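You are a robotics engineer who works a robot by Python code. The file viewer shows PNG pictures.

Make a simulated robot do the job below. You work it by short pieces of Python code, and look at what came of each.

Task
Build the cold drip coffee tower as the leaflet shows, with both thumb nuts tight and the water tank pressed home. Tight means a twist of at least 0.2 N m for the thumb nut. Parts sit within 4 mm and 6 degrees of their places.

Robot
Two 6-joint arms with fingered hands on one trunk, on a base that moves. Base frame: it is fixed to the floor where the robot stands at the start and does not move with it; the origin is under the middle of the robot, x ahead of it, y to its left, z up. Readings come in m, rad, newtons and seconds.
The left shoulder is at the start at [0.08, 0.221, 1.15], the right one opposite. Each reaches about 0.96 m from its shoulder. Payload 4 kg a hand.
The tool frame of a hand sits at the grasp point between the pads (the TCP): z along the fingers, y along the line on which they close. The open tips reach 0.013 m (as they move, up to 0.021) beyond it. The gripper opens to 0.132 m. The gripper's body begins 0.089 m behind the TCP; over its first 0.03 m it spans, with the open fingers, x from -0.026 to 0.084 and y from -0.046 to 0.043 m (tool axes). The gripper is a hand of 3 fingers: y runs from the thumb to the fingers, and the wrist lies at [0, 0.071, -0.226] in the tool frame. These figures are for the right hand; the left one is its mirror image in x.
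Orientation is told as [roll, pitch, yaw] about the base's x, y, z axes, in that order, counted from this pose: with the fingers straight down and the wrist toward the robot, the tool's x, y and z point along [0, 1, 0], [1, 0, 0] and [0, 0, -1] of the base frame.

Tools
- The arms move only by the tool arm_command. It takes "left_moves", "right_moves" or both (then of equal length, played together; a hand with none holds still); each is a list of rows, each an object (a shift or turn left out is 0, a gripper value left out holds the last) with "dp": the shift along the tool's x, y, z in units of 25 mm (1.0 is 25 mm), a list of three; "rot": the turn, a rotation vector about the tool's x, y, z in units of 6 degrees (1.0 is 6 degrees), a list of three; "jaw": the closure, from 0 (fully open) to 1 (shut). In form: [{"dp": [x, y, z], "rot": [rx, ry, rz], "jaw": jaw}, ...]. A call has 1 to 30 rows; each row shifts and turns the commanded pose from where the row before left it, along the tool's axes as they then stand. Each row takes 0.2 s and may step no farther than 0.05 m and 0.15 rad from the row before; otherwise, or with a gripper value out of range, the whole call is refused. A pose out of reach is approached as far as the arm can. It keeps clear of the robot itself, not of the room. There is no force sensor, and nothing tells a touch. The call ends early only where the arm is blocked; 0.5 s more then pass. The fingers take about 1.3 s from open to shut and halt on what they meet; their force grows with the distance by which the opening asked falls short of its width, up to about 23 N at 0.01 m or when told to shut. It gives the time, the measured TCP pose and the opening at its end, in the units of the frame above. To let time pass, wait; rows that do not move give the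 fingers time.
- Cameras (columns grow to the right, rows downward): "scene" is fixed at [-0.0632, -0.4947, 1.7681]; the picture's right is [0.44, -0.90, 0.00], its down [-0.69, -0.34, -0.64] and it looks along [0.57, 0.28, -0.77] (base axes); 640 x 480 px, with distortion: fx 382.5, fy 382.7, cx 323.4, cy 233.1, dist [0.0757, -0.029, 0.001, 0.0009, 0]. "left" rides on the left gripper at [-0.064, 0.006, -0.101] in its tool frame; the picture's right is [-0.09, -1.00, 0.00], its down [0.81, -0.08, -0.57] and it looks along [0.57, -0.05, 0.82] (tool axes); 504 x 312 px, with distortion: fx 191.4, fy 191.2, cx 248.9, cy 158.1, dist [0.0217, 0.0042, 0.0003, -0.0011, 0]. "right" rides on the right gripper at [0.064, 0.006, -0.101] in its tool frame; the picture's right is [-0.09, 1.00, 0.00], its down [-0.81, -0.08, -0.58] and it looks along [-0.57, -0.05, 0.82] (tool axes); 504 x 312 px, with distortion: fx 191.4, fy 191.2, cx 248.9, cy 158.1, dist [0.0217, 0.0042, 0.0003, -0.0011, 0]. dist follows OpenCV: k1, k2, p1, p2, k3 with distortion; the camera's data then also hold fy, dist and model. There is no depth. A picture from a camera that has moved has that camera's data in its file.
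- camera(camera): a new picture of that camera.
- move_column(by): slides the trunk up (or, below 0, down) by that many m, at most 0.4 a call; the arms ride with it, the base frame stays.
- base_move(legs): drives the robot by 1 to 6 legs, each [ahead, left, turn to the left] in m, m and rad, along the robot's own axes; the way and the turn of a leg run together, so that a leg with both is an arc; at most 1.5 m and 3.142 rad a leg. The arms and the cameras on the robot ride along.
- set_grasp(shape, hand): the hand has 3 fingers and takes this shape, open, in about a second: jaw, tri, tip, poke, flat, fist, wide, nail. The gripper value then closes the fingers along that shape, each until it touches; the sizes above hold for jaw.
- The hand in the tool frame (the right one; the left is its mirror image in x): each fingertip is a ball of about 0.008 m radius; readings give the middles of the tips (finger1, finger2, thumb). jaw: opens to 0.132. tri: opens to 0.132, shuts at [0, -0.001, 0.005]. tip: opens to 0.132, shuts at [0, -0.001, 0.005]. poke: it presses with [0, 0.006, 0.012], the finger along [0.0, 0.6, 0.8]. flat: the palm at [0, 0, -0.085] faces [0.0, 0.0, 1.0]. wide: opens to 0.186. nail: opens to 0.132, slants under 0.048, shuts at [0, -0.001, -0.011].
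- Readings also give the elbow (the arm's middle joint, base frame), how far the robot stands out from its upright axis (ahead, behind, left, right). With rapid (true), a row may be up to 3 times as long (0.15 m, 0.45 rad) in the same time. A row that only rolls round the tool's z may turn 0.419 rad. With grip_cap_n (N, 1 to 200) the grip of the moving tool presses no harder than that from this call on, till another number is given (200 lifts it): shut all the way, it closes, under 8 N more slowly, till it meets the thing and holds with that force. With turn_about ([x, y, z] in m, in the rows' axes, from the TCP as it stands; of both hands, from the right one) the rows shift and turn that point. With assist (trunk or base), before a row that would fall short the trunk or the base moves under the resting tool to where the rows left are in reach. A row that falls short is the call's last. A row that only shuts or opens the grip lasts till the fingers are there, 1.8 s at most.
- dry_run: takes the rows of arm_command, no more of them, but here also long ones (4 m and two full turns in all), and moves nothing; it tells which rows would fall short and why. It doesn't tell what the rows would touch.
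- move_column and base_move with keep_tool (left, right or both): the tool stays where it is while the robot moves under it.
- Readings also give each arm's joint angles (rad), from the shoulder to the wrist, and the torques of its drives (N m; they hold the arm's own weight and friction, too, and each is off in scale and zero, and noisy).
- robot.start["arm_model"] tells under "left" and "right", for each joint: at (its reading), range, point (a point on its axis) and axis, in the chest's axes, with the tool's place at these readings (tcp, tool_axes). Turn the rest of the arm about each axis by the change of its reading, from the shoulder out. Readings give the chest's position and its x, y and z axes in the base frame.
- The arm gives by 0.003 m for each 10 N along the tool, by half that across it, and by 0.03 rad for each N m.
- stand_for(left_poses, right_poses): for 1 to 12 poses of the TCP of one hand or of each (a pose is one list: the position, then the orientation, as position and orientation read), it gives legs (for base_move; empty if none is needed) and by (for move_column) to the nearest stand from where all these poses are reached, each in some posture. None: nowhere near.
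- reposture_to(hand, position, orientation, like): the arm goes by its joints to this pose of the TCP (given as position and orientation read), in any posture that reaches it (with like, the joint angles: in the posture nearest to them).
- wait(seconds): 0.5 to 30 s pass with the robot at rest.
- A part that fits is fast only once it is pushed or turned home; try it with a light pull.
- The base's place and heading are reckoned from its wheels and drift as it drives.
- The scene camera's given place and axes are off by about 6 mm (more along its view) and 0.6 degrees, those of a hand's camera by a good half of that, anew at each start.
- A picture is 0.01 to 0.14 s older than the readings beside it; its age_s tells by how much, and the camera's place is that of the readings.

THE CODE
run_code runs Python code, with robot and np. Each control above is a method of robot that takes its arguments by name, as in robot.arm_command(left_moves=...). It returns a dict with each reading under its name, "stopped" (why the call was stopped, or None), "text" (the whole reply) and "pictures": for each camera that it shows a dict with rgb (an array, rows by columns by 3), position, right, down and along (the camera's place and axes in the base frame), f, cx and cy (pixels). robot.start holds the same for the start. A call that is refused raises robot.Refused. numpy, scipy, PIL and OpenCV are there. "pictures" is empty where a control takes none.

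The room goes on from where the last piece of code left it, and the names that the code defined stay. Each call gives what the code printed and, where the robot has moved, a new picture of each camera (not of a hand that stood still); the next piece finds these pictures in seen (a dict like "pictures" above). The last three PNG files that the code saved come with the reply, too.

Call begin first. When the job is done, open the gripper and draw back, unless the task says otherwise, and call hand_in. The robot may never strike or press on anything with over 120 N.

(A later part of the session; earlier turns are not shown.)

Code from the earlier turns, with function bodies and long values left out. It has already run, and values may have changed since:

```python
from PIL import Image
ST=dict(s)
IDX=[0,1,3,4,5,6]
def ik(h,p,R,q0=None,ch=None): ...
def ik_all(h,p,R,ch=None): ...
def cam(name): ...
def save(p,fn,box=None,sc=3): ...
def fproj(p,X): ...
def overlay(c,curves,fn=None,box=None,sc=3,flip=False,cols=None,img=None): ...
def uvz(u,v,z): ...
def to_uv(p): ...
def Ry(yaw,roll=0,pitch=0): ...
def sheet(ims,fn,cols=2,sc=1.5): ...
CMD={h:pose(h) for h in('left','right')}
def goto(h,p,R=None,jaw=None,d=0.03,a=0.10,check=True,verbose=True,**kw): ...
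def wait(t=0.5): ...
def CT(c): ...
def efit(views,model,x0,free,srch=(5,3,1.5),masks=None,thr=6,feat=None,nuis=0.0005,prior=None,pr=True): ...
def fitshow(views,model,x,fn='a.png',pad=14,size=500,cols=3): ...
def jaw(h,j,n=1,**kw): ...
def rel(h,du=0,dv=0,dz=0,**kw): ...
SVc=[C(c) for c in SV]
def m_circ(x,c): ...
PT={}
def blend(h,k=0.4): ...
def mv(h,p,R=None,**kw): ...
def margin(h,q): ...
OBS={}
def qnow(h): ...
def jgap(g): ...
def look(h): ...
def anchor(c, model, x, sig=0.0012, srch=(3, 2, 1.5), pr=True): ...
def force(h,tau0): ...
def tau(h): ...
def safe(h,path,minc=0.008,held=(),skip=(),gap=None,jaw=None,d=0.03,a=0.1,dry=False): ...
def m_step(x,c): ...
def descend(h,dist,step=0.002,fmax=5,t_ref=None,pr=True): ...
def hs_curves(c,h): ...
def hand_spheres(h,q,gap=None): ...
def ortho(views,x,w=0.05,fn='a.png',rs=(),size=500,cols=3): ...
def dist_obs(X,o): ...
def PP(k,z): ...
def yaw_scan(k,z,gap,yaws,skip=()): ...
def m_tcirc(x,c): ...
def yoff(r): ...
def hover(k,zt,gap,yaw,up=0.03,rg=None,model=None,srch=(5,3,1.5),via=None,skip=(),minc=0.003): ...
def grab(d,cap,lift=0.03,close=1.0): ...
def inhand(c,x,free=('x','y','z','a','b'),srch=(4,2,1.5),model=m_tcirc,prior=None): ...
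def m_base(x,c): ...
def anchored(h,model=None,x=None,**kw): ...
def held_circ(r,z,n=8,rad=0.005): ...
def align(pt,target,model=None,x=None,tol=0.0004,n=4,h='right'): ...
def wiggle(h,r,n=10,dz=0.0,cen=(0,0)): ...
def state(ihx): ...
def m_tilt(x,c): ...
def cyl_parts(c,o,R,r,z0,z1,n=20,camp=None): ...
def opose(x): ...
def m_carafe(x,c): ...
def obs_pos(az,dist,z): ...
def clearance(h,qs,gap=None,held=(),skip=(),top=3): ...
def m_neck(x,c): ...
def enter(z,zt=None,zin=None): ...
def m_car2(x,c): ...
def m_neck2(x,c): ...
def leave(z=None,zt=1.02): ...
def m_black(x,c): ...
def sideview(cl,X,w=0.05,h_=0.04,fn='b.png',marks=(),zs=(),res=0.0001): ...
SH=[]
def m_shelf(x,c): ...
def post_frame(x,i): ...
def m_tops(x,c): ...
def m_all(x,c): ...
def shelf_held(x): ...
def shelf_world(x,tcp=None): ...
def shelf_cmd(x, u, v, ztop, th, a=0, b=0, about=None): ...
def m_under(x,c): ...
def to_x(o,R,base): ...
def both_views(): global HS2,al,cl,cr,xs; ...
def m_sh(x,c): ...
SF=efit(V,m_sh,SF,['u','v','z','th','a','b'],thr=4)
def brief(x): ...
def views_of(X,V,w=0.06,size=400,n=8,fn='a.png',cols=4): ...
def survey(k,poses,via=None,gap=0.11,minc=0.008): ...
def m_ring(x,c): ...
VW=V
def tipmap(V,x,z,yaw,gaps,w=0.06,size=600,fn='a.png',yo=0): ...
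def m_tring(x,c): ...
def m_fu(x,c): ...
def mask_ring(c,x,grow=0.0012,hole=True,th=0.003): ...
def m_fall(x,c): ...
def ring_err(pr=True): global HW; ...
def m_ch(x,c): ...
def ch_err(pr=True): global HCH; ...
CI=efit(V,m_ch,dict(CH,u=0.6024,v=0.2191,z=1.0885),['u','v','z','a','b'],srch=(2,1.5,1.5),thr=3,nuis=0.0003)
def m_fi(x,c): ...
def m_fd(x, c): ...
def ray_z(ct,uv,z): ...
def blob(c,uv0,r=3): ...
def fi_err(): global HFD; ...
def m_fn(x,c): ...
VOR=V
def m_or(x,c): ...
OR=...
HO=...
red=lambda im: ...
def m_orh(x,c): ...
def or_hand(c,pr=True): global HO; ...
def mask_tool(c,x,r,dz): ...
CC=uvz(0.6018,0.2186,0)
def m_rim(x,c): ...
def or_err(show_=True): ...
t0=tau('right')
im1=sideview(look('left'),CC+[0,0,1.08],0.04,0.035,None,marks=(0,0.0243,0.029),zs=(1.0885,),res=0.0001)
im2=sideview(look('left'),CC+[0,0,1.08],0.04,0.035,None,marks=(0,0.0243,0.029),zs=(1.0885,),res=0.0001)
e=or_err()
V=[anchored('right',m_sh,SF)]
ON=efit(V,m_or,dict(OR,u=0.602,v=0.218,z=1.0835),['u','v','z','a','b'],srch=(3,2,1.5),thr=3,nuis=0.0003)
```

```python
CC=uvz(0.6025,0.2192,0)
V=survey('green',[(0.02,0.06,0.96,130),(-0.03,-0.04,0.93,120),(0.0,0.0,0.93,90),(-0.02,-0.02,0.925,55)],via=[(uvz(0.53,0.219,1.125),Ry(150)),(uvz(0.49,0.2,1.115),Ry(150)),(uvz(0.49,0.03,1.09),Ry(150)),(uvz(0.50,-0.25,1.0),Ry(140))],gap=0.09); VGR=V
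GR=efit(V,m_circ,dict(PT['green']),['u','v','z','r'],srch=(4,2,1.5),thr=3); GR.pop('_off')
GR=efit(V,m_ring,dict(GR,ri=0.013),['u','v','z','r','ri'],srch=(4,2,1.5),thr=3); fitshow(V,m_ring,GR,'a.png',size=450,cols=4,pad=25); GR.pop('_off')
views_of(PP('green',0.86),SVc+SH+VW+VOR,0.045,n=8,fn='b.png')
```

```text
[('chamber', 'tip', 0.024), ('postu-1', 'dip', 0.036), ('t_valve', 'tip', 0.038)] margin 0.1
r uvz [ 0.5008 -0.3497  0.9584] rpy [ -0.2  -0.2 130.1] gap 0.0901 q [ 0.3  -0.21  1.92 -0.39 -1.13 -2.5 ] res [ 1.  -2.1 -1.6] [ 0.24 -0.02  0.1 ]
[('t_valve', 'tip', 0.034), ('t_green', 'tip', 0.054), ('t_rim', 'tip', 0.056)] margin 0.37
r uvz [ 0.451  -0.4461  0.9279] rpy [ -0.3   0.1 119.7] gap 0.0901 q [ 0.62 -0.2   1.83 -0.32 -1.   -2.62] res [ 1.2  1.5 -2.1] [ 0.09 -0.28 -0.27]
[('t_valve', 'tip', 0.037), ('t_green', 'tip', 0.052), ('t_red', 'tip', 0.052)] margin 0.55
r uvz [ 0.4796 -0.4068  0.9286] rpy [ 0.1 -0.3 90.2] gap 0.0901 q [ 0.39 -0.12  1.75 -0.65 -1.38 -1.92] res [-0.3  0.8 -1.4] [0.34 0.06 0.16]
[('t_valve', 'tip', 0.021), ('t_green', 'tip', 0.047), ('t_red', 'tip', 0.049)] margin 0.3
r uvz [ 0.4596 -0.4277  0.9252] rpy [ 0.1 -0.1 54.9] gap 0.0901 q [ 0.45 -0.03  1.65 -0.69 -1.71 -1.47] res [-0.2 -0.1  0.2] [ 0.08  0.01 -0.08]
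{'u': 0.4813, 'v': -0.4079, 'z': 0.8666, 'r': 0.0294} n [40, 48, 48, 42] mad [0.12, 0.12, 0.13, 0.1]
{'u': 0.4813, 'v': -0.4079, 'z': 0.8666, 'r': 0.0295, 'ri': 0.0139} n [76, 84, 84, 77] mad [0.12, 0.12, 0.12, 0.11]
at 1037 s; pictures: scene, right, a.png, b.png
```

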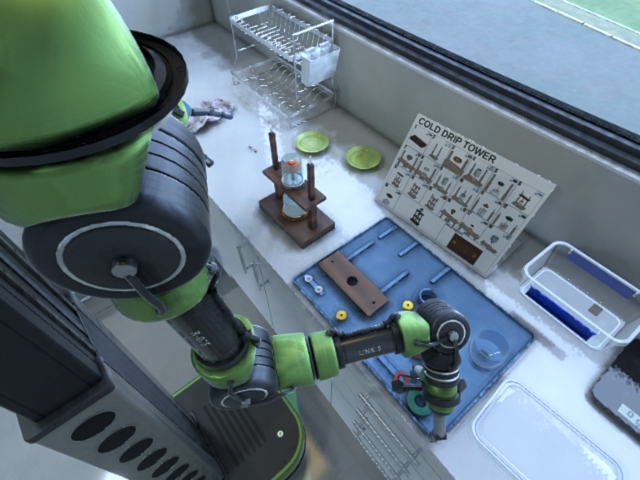

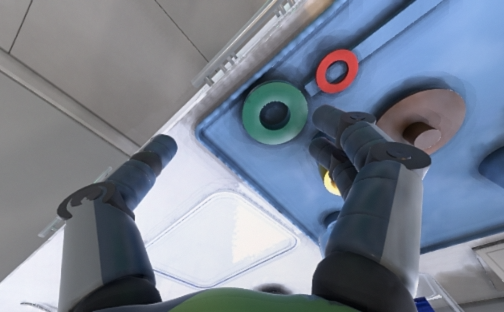

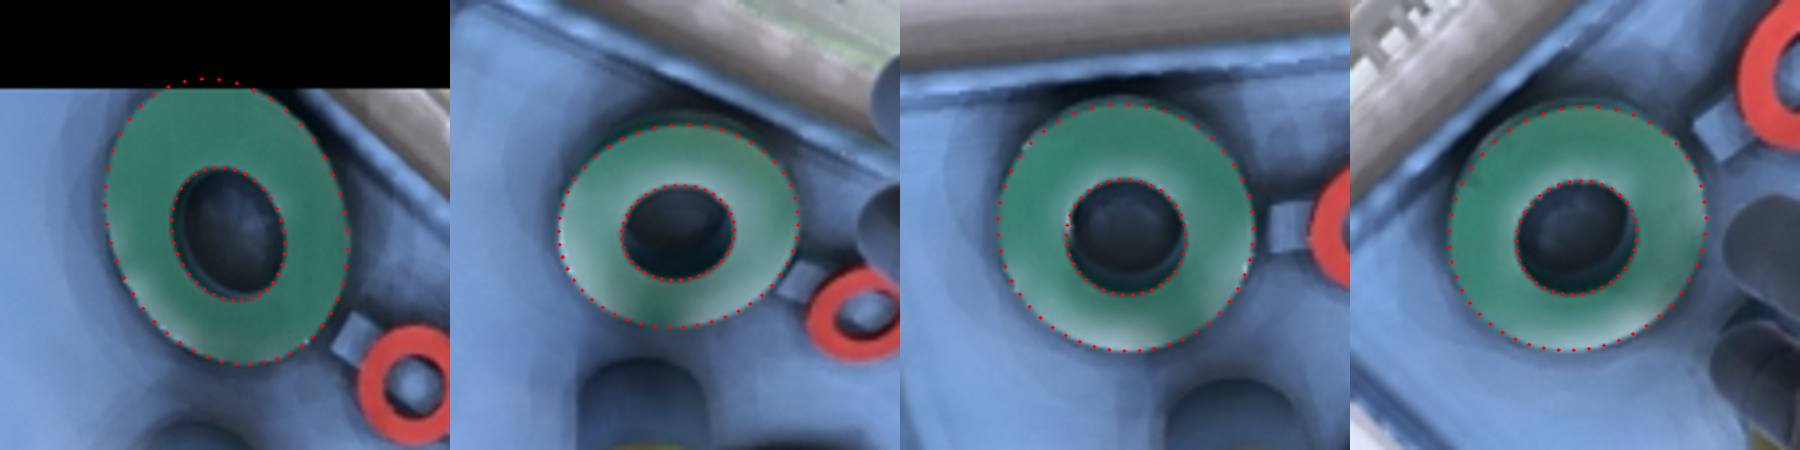

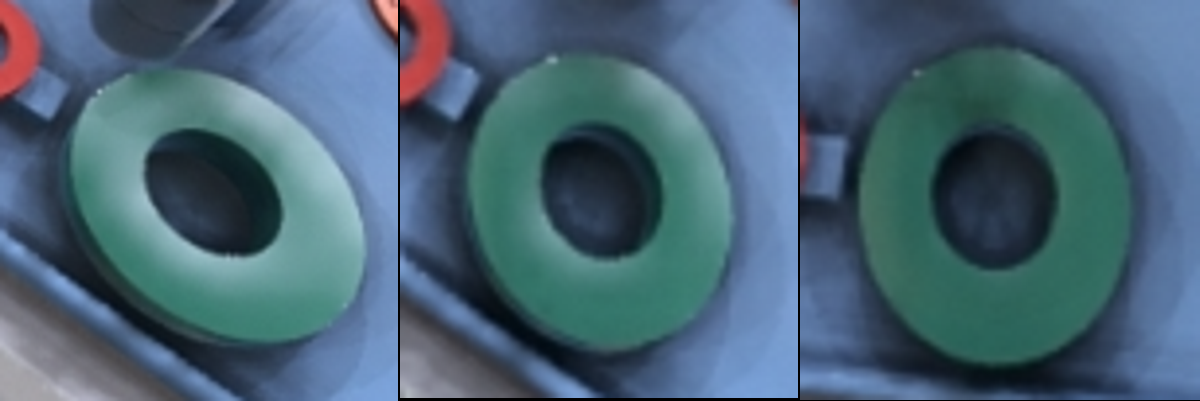

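```python
PT['green'].update(u=GR['u'],v=GR['v'],z=GR['z'],r=0.0295)
RD=efit([c for c in VGR+VW if c['mask'][tuple(np.clip(fproj(c,PP('red',0.8646))[0].astype(int)[::-1],0,[311,503]))]],m_ring,dict(PT['red'],ri=0.009),['u','v','z','r','ri'],srch=(4,2,1.5),thr=3); RD.pop('_off'); PT['red'].update(u=RD['u'],v=RD['v'],z=RD['z'])
tipmap(VGR[1:],GR,0.863,50,(0.064,0.052),yo=0.001,w=0.07)
```

```text
{'u': 0.4839, 'v': -0.3492, 'z': 0.8643, 'r': 0.016, 'ri': 0.0089} n [84, 46, 84, 31, 84, 84, 84] mad [0.11, 0.12, 0.1, 0.04, 0.01, 0.12, 0.12]
at 1037 s; pictures: a.png
```

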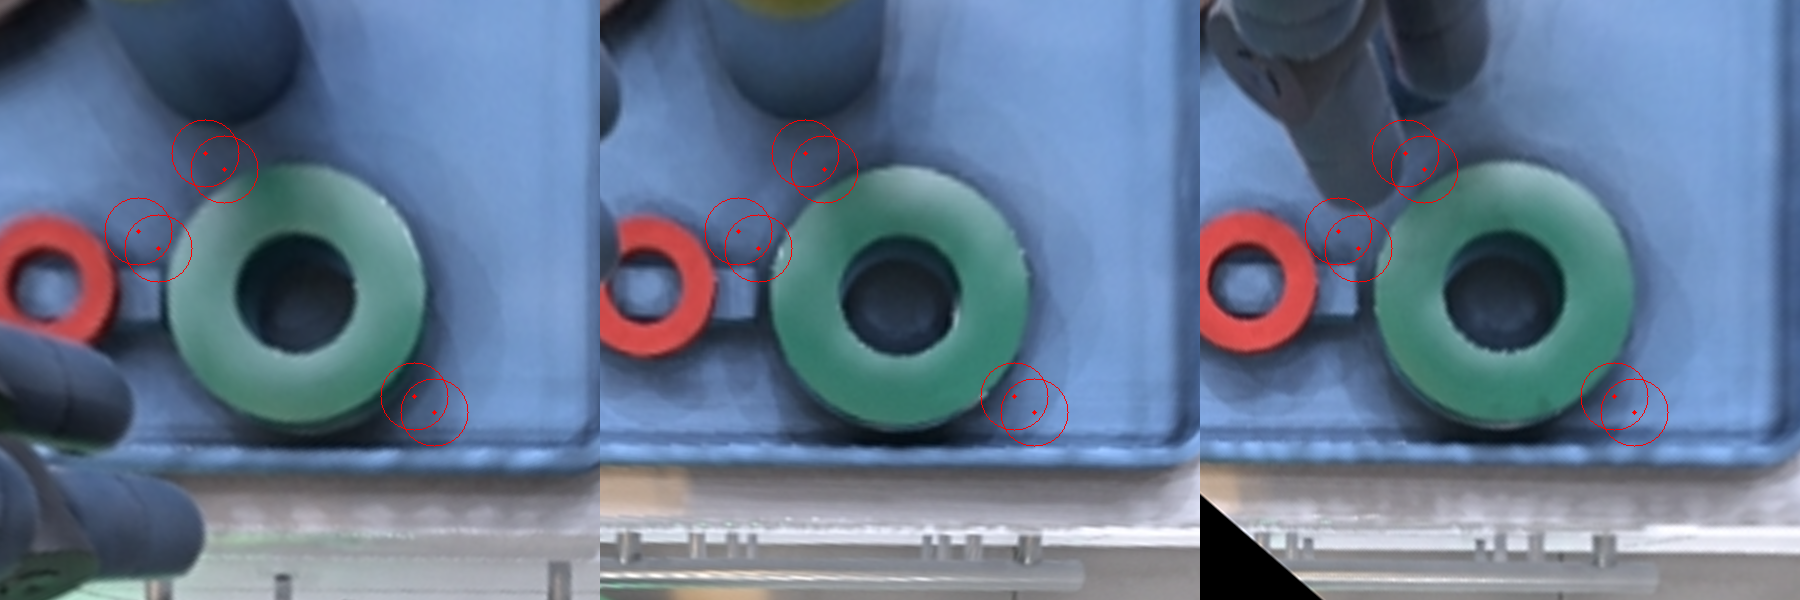

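```python
OBS['t_red']=('cyl',PP('red',0),0.016,0.85,0.8645)
yaw_scan('green',0.8705,0.064,list(range(40,150,10)))
print('wall pinch: thumb in hole')
for yaw in range(40,141,10):
    R=Ry(yaw); p=PP('green',0.8695)+R[:,1]*0.0215
    q,e=ik('right',p,R,qnow('right')); print(yaw,round(e,4),clearance('right',[q],0.024,skip=('counter','t_green')))
print('other side')
for yaw in range(180,361,15):
    R=Ry(yaw); S=[q for q in ik_all('right',PP('green',0.8705),R)]
    print(yaw,[(q[IDX].round(2).tolist(),round(margin('right',q),2)) for q in S if q[5]<0][:2],clearance('right',S[:1],0.064,skip=('counter','t_green')) if S else None)
```

```text
40 ok 0.24 [('t_valve', 'fing', -0.014), ('t_rim', 'tip', -0.003), ('t_red', 'tip', 0.007)]
50 ok 0.33 [('t_valve', 'dip', -0.007), ('t_rim', 'tip', 0.0), ('t_red', 'tip', 0.001)]
60 ok 0.43 [('t_red', 'tip', -0.005), ('t_valve', 'dip', 0.002), ('t_rim', 'tip', 0.005)]
70 ok 0.54 [('t_red', 'tip', -0.007), ('t_rim', 'tip', 0.011), ('t_valve', 'dip', 0.012)]
80 ok 0.65 [('t_red', 'tip', -0.005), ('t_rim', 'tip', 0.018), ('t_valve', 'tip', 0.02)]
90 ok 0.77 [('t_red', 'tip', -0.003), ('t_rim', 'tip', 0.013), ('t_valve', 'tip', 0.027)]
100 ok 0.88 [('t_red', 'tip', -0.006), ('t_rim', 'tip', 0.007), ('t_valve', 'tip', 0.034)]
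110 ok 0.86 [('t_red', 'tip', -0.006), ('t_rim', 'tip', 0.001), ('t_valve', 'tip', 0.042)]
120 ok 0.64 [('t_rim', 'tip', -0.003), ('t_red', 'tip', -0.002), ('t_valve', 'tip', 0.045)]
130 ok 0.39 [('t_rim', 'tip', -0.005), ('t_red', 'tip', 0.004), ('t_valve', 'tip', 0.038)]
140 ok 0.1 [('t_rim', 'tip', -0.004), ('t_red', 'tip', 0.011), ('t_valve', 'dip', 0.03)]
wall pinch: thumb in hole
40 0.0 [('t_valve', 'dip', -0.018), ('t_red', 'tip', 0.007), ('t_rim', 'dip', 0.022)]
50 0.0 [('t_valve', 'dip', -0.008), ('t_red', 'tip', 0.0), ('t_rim', 'dip', 0.023)]
60 0.0 [('t_red', 'tip', -0.006), ('t_valve', 'dip', 0.003), ('t_rim', 'dip', 0.025)]
70 0.0 [('t_red', 'tip', -0.008), ('t_valve', 'tip', 0.013), ('t_rim', 'tip', 0.025)]
80 0.0 [('t_red', 'tip', -0.007), ('t_rim', 'tip', 0.02), ('t_valve', 'tip', 0.02)]
90 0.0 [('t_red', 'tip', -0.004), ('t_rim', 'tip', 0.013), ('t_valve', 'tip', 0.028)]
100 0.0 [('t_red', 'tip', -0.008), ('t_rim', 'tip', 0.006), ('t_valve', 'tip', 0.035)]
110 0.0 [('t_red', 'tip', -0.007), ('t_rim', 'tip', 0.0), ('t_valve', 'dip', 0.04)]
120 0.0 [('t_rim', 'tip', -0.005), ('t_red', 'tip', -0.003), ('t_valve', 'dip', 0.038)]
130 0.0 [('t_rim', 'tip', -0.006), ('t_red', 'tip', 0.004), ('t_valve', 'knuckle', 0.034)]
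140 0.0 [('t_rim', 'tip', -0.004), ('t_red', 'tip', 0.011), ('t_valve', 'knuckle', 0.029)]
other side
180 [([0.68, -0.15, 1.61, 0.52, -0.95, 2.27], np.float64(0.74))] [('t_valve', 'fing', -0.003), ('t_rim', 'tip', -0.003), ('t_red', 'tip', 0.039)]
195 [([0.72, -0.12, 1.58, 0.64, -1.12, 1.98], np.float64(0.89))] [('t_valve', 'fing', -0.012), ('t_rim', 'tip', -0.005), ('t_red', 'tip', 0.036)]
210 [([0.74, -0.07, 1.54, 0.69, -1.29, 1.74], np.float64(0.72))] [('t_valve', 'fing', -0.01), ('t_rim', 'tip', -0.003), ('t_red', 'tip', 0.026)]
225 [([0.75, -0.03, 1.48, 0.7, -1.46, 1.52], np.float64(0.54))] [('t_rim', 'tip', -0.005), ('t_valve', 'knuckle', 0.001), ('t_red', 'tip', 0.016)]
240 [([0.75, 0.02, 1.43, 0.68, -1.62, 1.32], np.float64(0.39))] [('t_rim', 'tip', -0.003), ('t_red', 'tip', 0.006), ('t_valve', 'knuckle', 0.014)]
255 [([0.73, 0.07, 1.37, 0.62, -1.76, 1.12], np.float64(0.24))] [('t_red', 'tip', -0.002), ('t_rim', 'tip', 0.004), ('t_valve', 'dip', 0.027)]
270 [([0.71, 0.12, 1.32, 0.54, -1.89, 0.92], np.float64(0.12))] [('t_red', 'tip', -0.005), ('t_rim', 'tip', 0.013), ('t_valve', 'tip', 0.039)]
285 [([0.68, 0.15, 1.27, 0.43, -1.98, 0.7], np.float64(0.02))] [('t_red', 'tip', -0.0), ('t_rim', 'tip', 0.015), ('t_valve', 'tip', 0.044)]
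300 [] None
315 [] None
330 [] None
345 [] None
360 [] None
at 1037 s; pictures: none, as the robot has not moved
```

```python
R=Ry(87.5); zt=0.8702
safe('right',[(PP('green',0.925),R)],jaw=jgap(0.061),gap=0.09,d=0.015); jaw('right',jgap(0.061),2)
ft=np.array(ST['right_fingertips']); ptG=np.array([0,ft[:2,1].mean()-0.0366,0]); print(ptG)
safe('right',[(PP('green',zt+0.017)-R@ptG,R)],minc=0.002,skip=('t_green',),d=0.015); wait(0.6)
for i in range(2):
    c=look('right'); x2=efit([c],m_ring,GR,['u','v','z'],thr=3); d=uvz(x2['u'],x2['v'],x2['z']+0.0038)-R@ptG-c['tcp'][0]; print(to_uv(d)*1e3)
    goto('right',CMD['right'][0]+[0.8*d[0],0.8*d[1],-0.003],verbose=False); wait(0.5)
t0=tau('right'); dz=-d[2]-0.003
descend('right',dz,dz/4+1e-5,2.5,t0); c1=look('right')
HG=inhand(c1,dict(x=0,y=ptG[1],z=0.004,r=GR['r'],ri=GR['ri'],a=0,b=0),free=('x','y','z'),model=m_tring); save(c1,'a.png',(170,60,370,220),4)
```

```text
[('t_valve', 'tip', 0.021), ('t_green', 'tip', 0.047), ('t_red', 'tip', 0.048)] margin 0.35
r uvz [ 0.4809 -0.407   0.9239] rpy [ 0.2 -0.2 87.4] gap 0.0615 q [ 0.39 -0.1   1.72 -0.66 -1.4  -1.87] res [-0.4  0.9 -1.1] [ 0.18  0.22 -0.09]
gap 0.0615 [[0.0116, 0.0392, 0.0047], [-0.0125, 0.0388, 0.0049], [0.0002, -0.0392, 0.0034]]
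[0.     0.0024 0.    ]
[('t_red', 'tip', 0.012), ('t_rim', 'tip', 0.023), ('counter', 'tip', 0.024)] margin 0.66
r uvz [ 0.4816 -0.4089  0.8853] rpy [-0.1 -0.1 87.4] gap 0.0615 q [ 0.39 -0.09  1.6  -0.68 -1.3  -1.79] res [ 0.4  1.4 -1.9] [ 0.05 -0.12 -0.15]
{'u': 0.4802, 'v': -0.4076, 'z': 0.8664} n [78] mad [0.12]
[ -1.0237  -1.298  -16.2031]
{'u': 0.4802, 'v': -0.4077, 'z': 0.8666} n [78] mad [0.12]
[ -0.7587   0.2832 -13.4769]
down 2.6 z 0.8779 F [-0.3  0.1 -0.5] res [1.  0.6 0.1]
down 5.3 z 0.8756 F [-0.8 -0.6 -1.2] res [-1.6  0.1  0.4]
down 7.9 z 0.8755 F [-0.4 -1.7 -7.6] res [-0.5  0.6  2.9]
{'x': -0.0014, 'y': 0.0022, 'z': 0.0085} n [72] mad [0.12]
at 1047 s; pictures: scene, right, c.png, a.png
```

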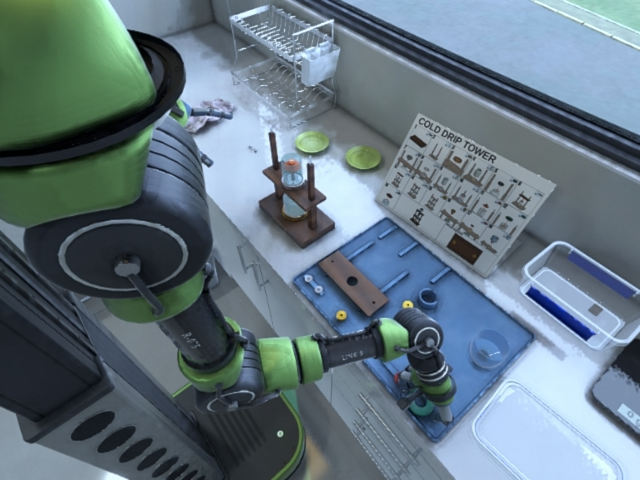

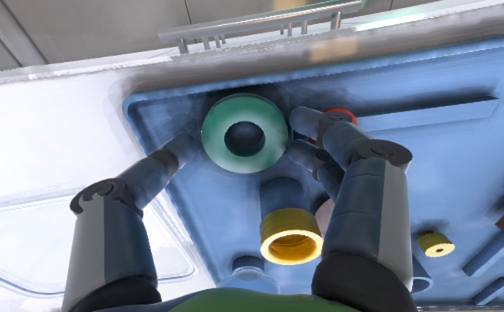

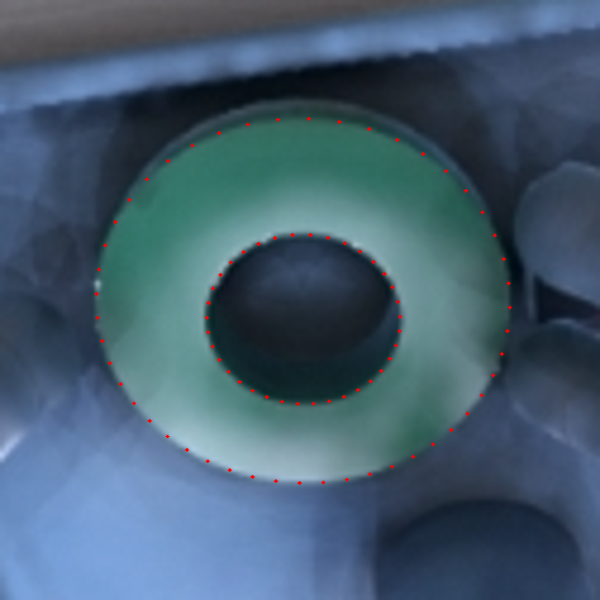

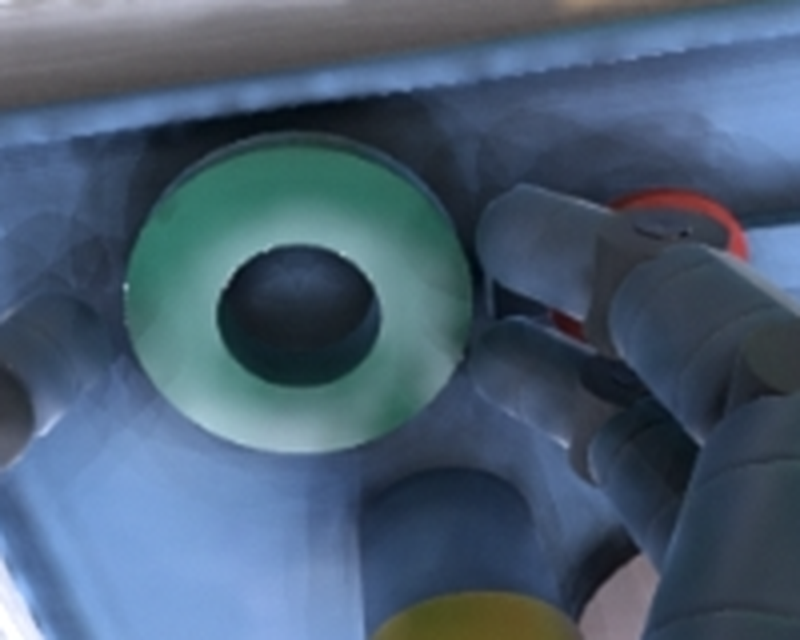

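```python
print(ST['right_fingertips']); save(cam('scene'),'s.png',(380,330,470,430),9)
rel('right',0,0,0.02,d=0.01,verbose=False); blend('right'); wait(0.6); print(ST['right_fingertips']); c=look('right')
x2=efit([c],m_ring,GR,['u','v','z'],thr=3); x3=efit([c],m_ring,RD,['u','v'],thr=3); save(c,'a.png',(170,60,370,220),4)
```

```text
[[0.0116, 0.0392, 0.0047], [-0.0116, 0.0385, 0.0057], [0.0002, -0.0392, 0.0034]]
[[0.0116, 0.0392, 0.0047], [-0.0118, 0.0371, 0.0057], [0.0002, -0.0392, 0.0034]]
{'u': 0.4813, 'v': -0.4086, 'z': 0.8665} n [80] mad [0.12]
{'u': 0.4844, 'v': -0.3494} n [4] mad [0.06]
at 1049 s; pictures: scene, right, s.png, a.png
```

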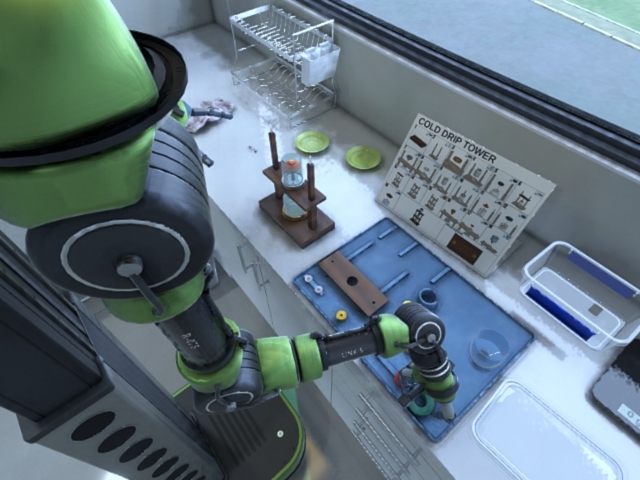

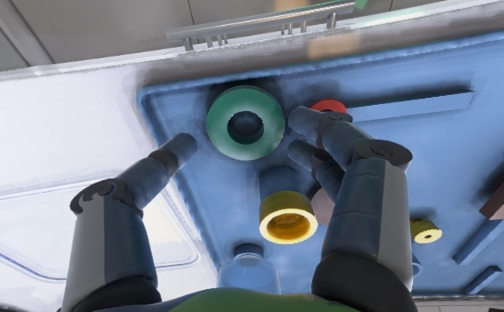

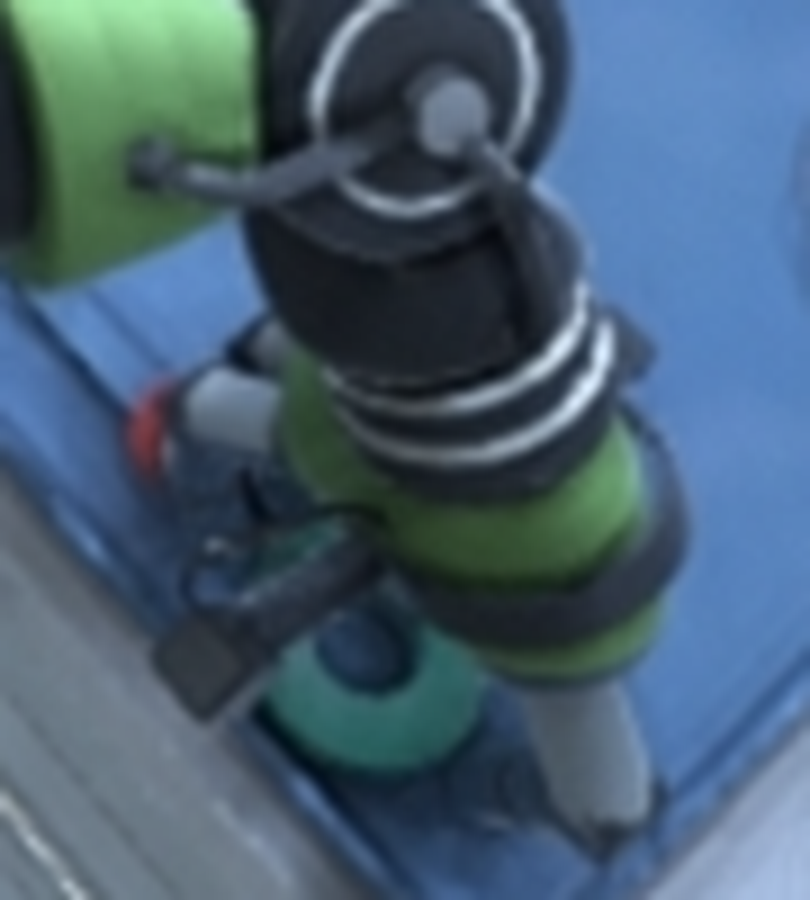

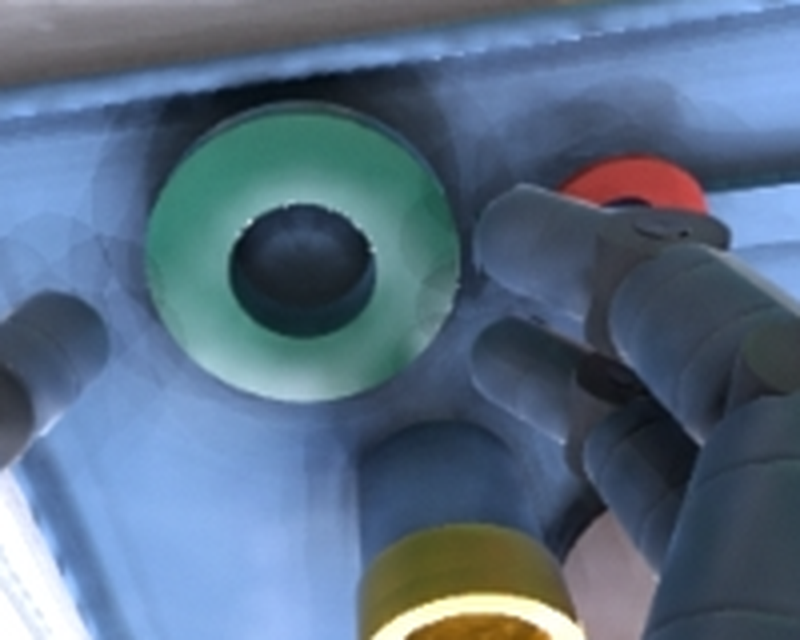

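```python
d=uvz(x2['u'],x2['v'],x2['z']+0.0095)-R@ptG-c['tcp'][0]; print(to_uv(d)*1e3)
goto('right',CMD['right'][0]+[d[0],d[1],d[2]+0.003],d=0.006,verbose=False); wait(0.5); t0=tau('right'); descend('right',0.003,0.0015,1.5,t0)
jaw('right',1.0,3,grip_cap_n=3); wait(0.5); c2=look('right'); print(force('right',t0))
rel('right',0.004,-0.010,0,d=0.003,verbose=False); rel('right',0.009,-0.004,0,d=0.003,verbose=False); wait(0.5); c3=look('right'); print(force('right',t0))
for c in(c2,c3): HG=inhand(c,HG,free=('x','y','z','a','b'),model=m_tring)
sheet([c['rgb'][40:260,130:380] for c in(c2,c3)],'b.png',2,3)
```

```text
[  1.3002   0.167  -16.0878]
down 1.5 z 0.8765 F [ 0.1 -0.  -0.3] res [-1.1  1.7 -1.5]
down 3.0 z 0.8756 F [ 0.6 -0.  -0.9] res [-1.8  1.7 -0.9]
gap 0.0501 [[0.0113, 0.033, 0.005], [-0.0123, 0.034, 0.0042], [0.0001, -0.0333, 0.0037]]
[ 0.8 -1.2 -1.8]
[ 3.3 -2.  -5. ]
{'x': -0.0002, 'y': 0.0016, 'z': 0.0093, 'a': -0.0012, 'b': 0.013} n [67] mad [0.11]
{'x': 0.001, 'y': 0.0013, 'z': 0.0112, 'a': -0.0028, 'b': 0.0009} n [66] mad [0.1]
at 1058 s; pictures: scene, right, c.png, b.png
```

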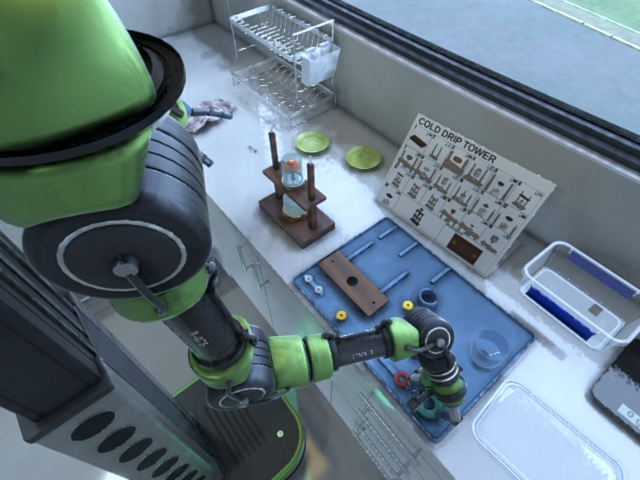

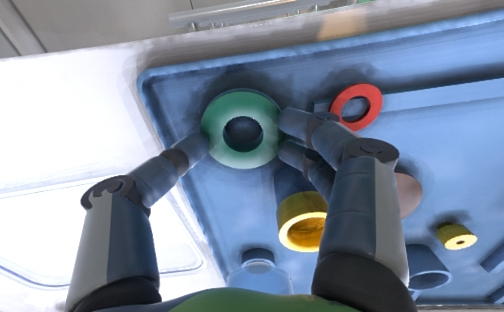

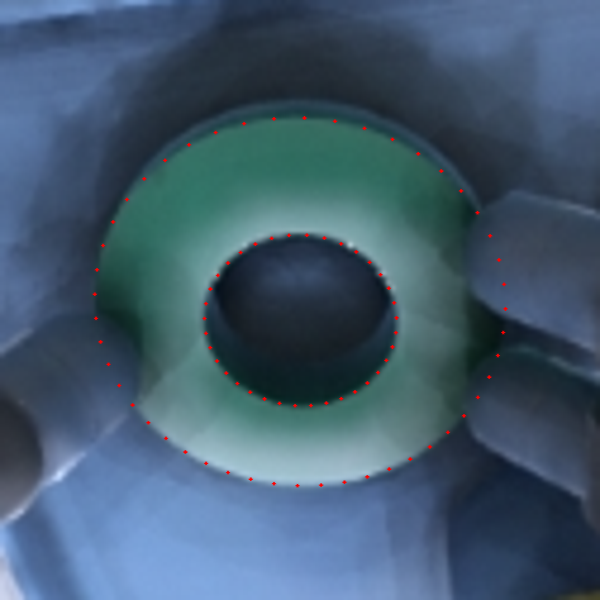

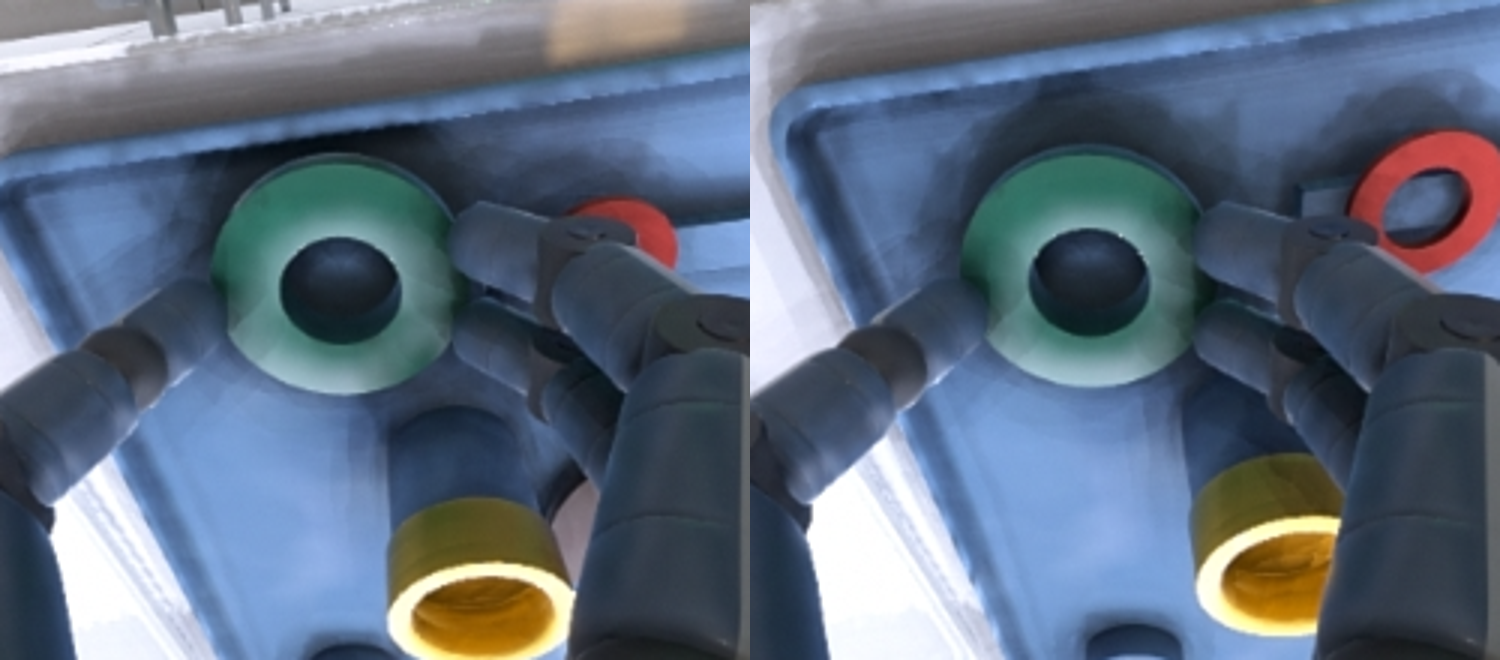

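```python
jaw('right',jgap(0.064),2); rel('right',0,0,0.03,d=0.01,verbose=False); blend('right'); wait(0.6); c=look('right')
p=to_uv(c3['tcp'][0]); GR2=efit([c],m_ring,dict(GR,u=p[0]-0.001,v=p[1]+0.001),['u','v','z'],thr=3); GR2.pop('_off'); PT['green'].update(u=GR2['u'],v=GR2['v'])
ims=[]
for yaw in(75,110,130):
    tipmap([c],GR2,0.861,yaw,(0.064,0.052),yo=0.001,w=0.07); ims.append(np.array(Image.open('a.png')))
sheet(ims,'a.png',3,1)
yaw_scan('green',0.8705,0.064,list(range(70,150,10)))
```

```text
gap 0.0643 [[0.0125, 0.0399, 0.0044], [-0.0121, 0.0405, 0.0054], [-0.0001, -0.0407, 0.004]]
{'u': 0.4909, 'v': -0.4222, 'z': 0.8661} n [81] mad [0.13]
70 ok 0.56 [('t_valve', 'dip', -0.003), ('t_red', 'dip', 0.008), ('t_rim', 'tip', 0.021)]
80 ok 0.67 [('t_red', 'dip', 0.006), ('t_valve', 'dip', 0.006), ('t_rim', 'tip', 0.027)]
90 ok 0.79 [('t_red', 'dip', 0.007), ('t_valve', 'tip', 0.015), ('t_rim', 'tip', 0.022)]
100 ok 0.9 [('t_red', 'dip', 0.007), ('t_rim', 'tip', 0.016), ('t_valve', 'tip', 0.022)]
110 ok 0.83 [('t_red', 'dip', 0.006), ('t_rim', 'tip', 0.01), ('t_valve', 'tip', 0.03)]
120 ok 0.61 [('t_rim', 'tip', 0.005), ('t_red', 'dip', 0.007), ('t_valve', 'tip', 0.037)]
130 ok 0.36 [('t_rim', 'tip', 0.001), ('t_red', 'dip', 0.012), ('t_valve', 'tip', 0.044)]
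140 ok 0.07 [('t_rim', 'tip', -0.002), ('t_red', 'tip', 0.017), ('t_valve', 'tip', 0.039)]
at 1061 s; pictures: scene, right, a.png
```

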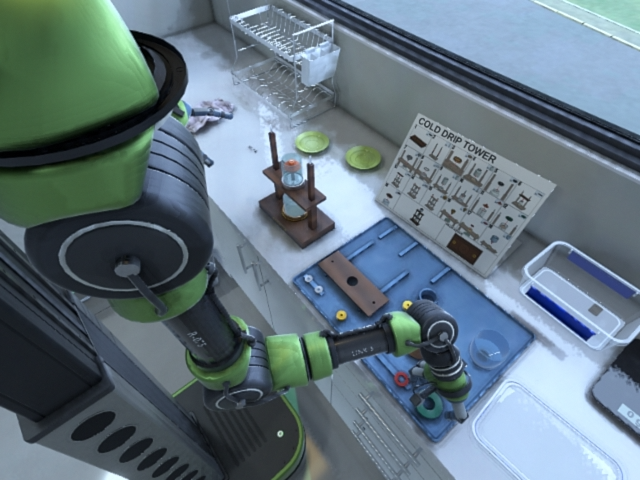

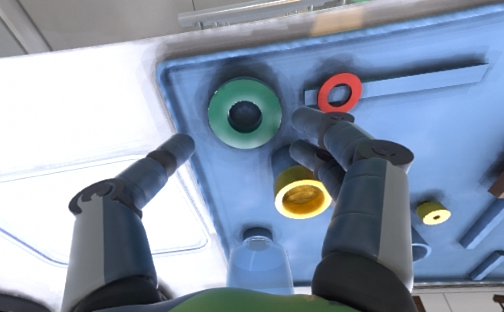

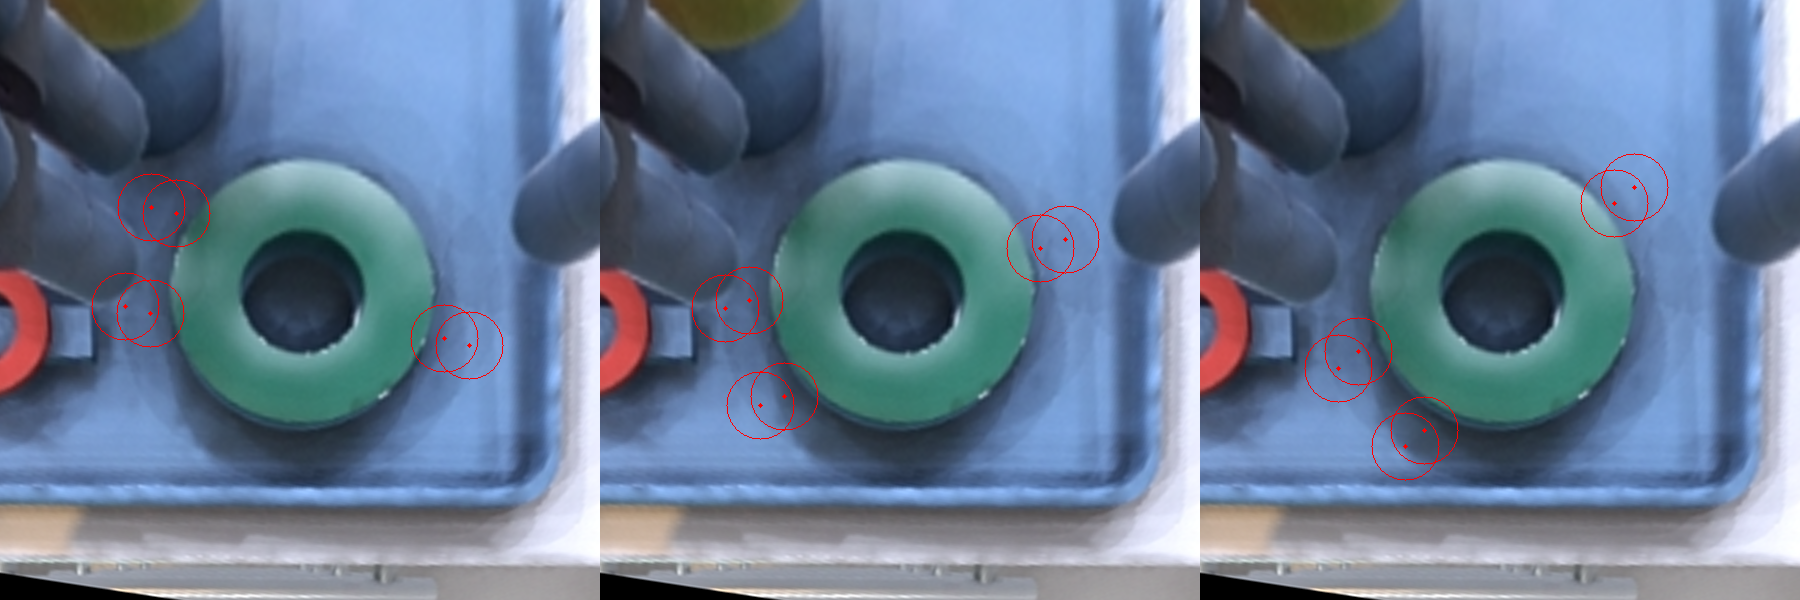

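```python
R=Ry(103); ptG=np.array([0,0.0012,0]); zt=0.869
safe('right',[(PP('green',zt+0.017)-R@ptG,R)],minc=0.002,skip=('t_green',),d=0.015); wait(0.6)
for i in range(2):
    c=look('right'); x2=efit([c],m_ring,GR2,['u','v','z'],thr=3); d=uvz(x2['u'],x2['v'],x2['z']+0.003)-R@ptG-c['tcp'][0]; print(to_uv(d)*1e3)
    goto('right',CMD['right'][0]+[0.8*d[0],0.8*d[1],-0.003],verbose=False); wait(0.5)
t0=tau('right'); dz=-d[2]-0.003
ok=descend('right',dz,dz/5+1e-5,2.5,t0); c1=look('right')
HG=inhand(c1,dict(x=0,y=ptG[1],z=0.003,r=GR['r'],ri=GR['ri'],a=0,b=0),free=('x','y','z'),model=m_tring)
if HG['z']<0.0048:
    jaw('right',1.0,4,grip_cap_n=6); wait(0.5); c2=look('right'); rel('right',0,0,0.025,d=0.006); wait(0.5); c3=look('right'); print(ST['right_fingertips'])
    sheet([c['rgb'][40:260,130:380] for c in(c1,c2,c3)],'b.png',3,2.1)
    for c in(c2,c3): HG=inhand(c,HG,free=('x','y','z','a','b'),model=m_tring)
```

```text
[('t_valve', 'tip', 0.015), ('t_red', 'tip', 0.016), ('t_rim', 'tip', 0.022)] margin 0.75
r uvz [ 0.4901 -0.4249  0.8848] rpy [  0.2   0.1 102.9] gap 0.0639 q [ 0.44 -0.09  1.6  -0.6  -1.11 -2.07] res [-1.  -1.5 -1.2] [-0.15  0.14 -0.12]
{'u': 0.4909, 'v': -0.423, 'z': 0.8662} n [81] mad [0.12]
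[ -0.0646   0.0745 -16.103 ]
{'u': 0.4907, 'v': -0.4231, 'z': 0.8666} n [83] mad [0.11]
[  0.7204  -0.7764 -13.3345]
down 2.1 z 0.8775 F [0.1 0.1 0.4] res [-1.  -0.7  0.1]
down 4.2 z 0.8759 F [ 0.5 -0.3  0.2] res [0.2 1.  0.5]
down 6.2 z 0.8736 F [-0.1 -0.5 -0.5] res [-1.   1.6  0.3]
down 8.3 z 0.8716 F [0.1 0.2 1.2] res [-0.5  1.8  0.4]
down 10.3 z 0.869 F [-0.1  0.5  0.9] res [ 0.4  0.7 -0.2]
{'x': 0.0006, 'y': 0.0011, 'z': 0.0033} n [74] mad [0.12]
gap 0.0521 [[0.011, 0.0346, 0.0052], [-0.0122, 0.0341, 0.005], [0.0005, -0.0351, 0.0047]]
r uvz [ 0.4899 -0.4237  0.8948] rpy [  0.1   0.2 102.9] gap 0.052 q [ 0.44 -0.1   1.63 -0.6  -1.13 -2.09] res [-1.3  0.9  0.6] [-0.18 -0.05 -0.07]
[[0.011, 0.0346, 0.0052], [-0.0122, 0.0341, 0.005], [0.0005, -0.0351, 0.0047]]
{'x': 0.0008, 'y': 0.0014, 'z': 0.0029, 'a': 0.0037, 'b': -0.0001} n [67] mad [0.11]
{'x': 0.001, 'y': 0.0014, 'z': 0.0025, 'a': -0.0021, 'b': -0.0007} n [67] mad [0.11]
at 1076 s; pictures: scene, right, b.png, c.png
```

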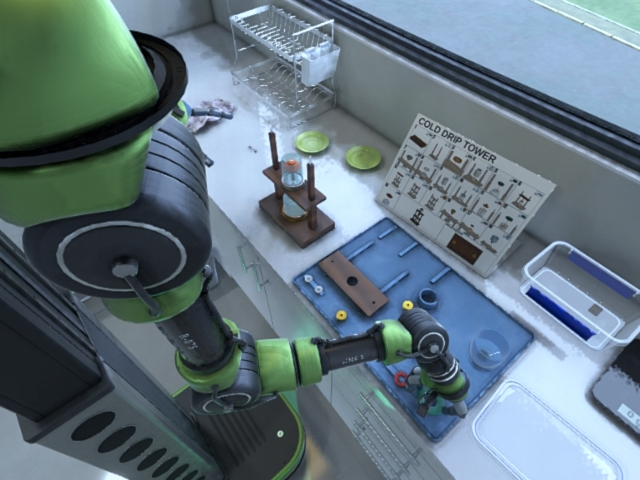

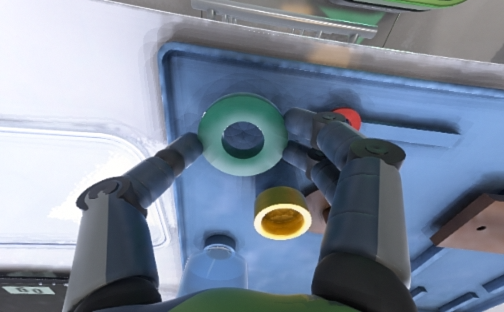

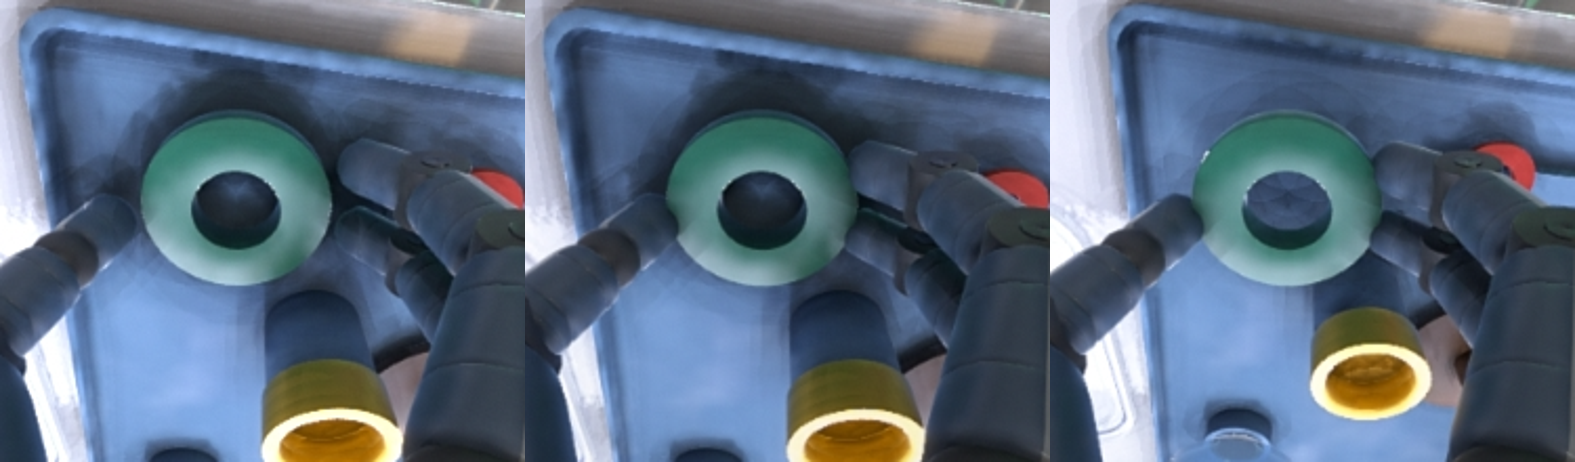

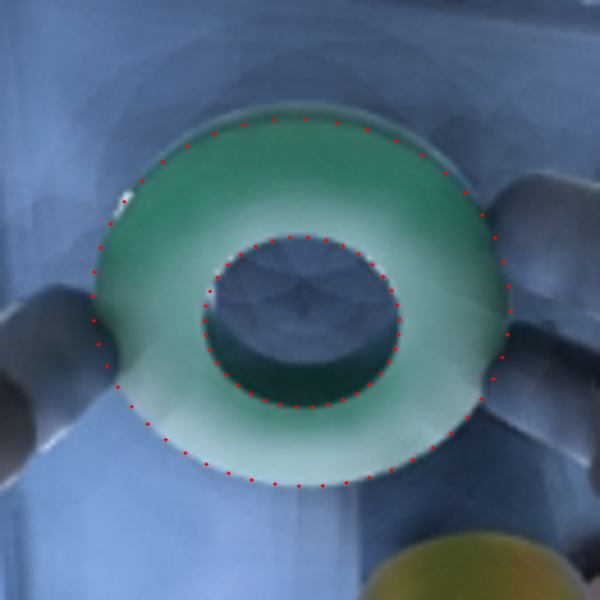

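```python
OBS.pop('t_green'); heldG=held_circ(0.024,0.0085,rad=0.006); R=Ry(160); ptG=np.array([HG['x']*0.5,HG['y'],0])
pth=[(CMD['right'][0]+[0,0,0.06],Ry(103)),(uvz(0.50,-0.33,0.99),Ry(125)),(uvz(0.50,-0.15,1.06),Ry(150)),(uvz(0.49,0.03,1.12),R),(uvz(0.49,0.2,1.12),R),(uvz(0.53,0.219,1.12),R),(CC+[0,0,1.12]-R@ptG,R)]
safe('right',pth,held=heldG,skip=('counter',),d=0.03); rel('right',0,0,-0.008,d=0.006,verbose=False); wait(0.6)
def gr_err(show_=True):
    global HG
    c=look('right'); HG=efit([CT(c)],m_tring,HG,['x','y','z','a','b'],srch=(2,1.5),thr=3); c['mask']=mask_ring(c,HG,th=0.009); a=anchor(c,m_sh,SF,pr=False)
    x=efit([a],m_rim,dict(u=0.6025,v=0.2192,z=1.088),['u','v'],srch=(1.5,1.2),thr=3,prior=dict(u=0.002,v=0.002)); xf=efit([a],m_fn,dict(u=0.6024,v=0.2191),['u','v'],srch=(3,2,1.5),thr=4)
    p,R=c['tcp']; p=p+a['position']-c['position']; pt=p+R@[HG['x'],HG['y'],HG['z']]; e=uvz(x['u'],x['v'],1.088)-pt; e2=uvz(xf['u']+0.0001,xf['v']+0.0005,1.088)-pt; print('err',to_uv(e).round(5)*1e3,to_uv(e2).round(5)*1e3)
    if show_: overlay(a,[np.vstack([l[0] for l in m_rim(x,a)])],'a.png',(185,55,305,185),7)
    return e,e2
e,e2=gr_err(); sideview(look('left'),CC+[0,0,1.09],0.045,0.03,'b.png',marks=(0,0.029),zs=(1.088,),res=0.0001);
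```

```text
[('chamber', 'held', 0.017), ('t_valve', 'held', 0.021), ('postu-1', 'knuckle', 0.041)] margin 0.18
r uvz [0.6022 0.2216 1.1212] rpy [  0.2  -0.1 160.4] gap 0.0521 q [-0.89  0.62  1.3  -0.65 -1.63 -2.05] res [-1.8  2.4  1.2] [-0.2   0.13  0.41]
{'x': 0.001, 'y': 0.0014, 'z': 0.0027, 'a': -0.0066, 'b': 0.0062} n [63] mad [0.2]
{'u': 0.6024, 'v': 0.2199} n [18] mad [0.24]
{'u': 0.6022, 'v': 0.2193} n [40] mad [0.12]
err [  2.14  -1.77 -21.65] [  2.06  -1.89 -21.65]
picture right = [-0.819  -0.5738  0.    ]
at 1085 s; pictures: scene, right, a.png, b.png
```

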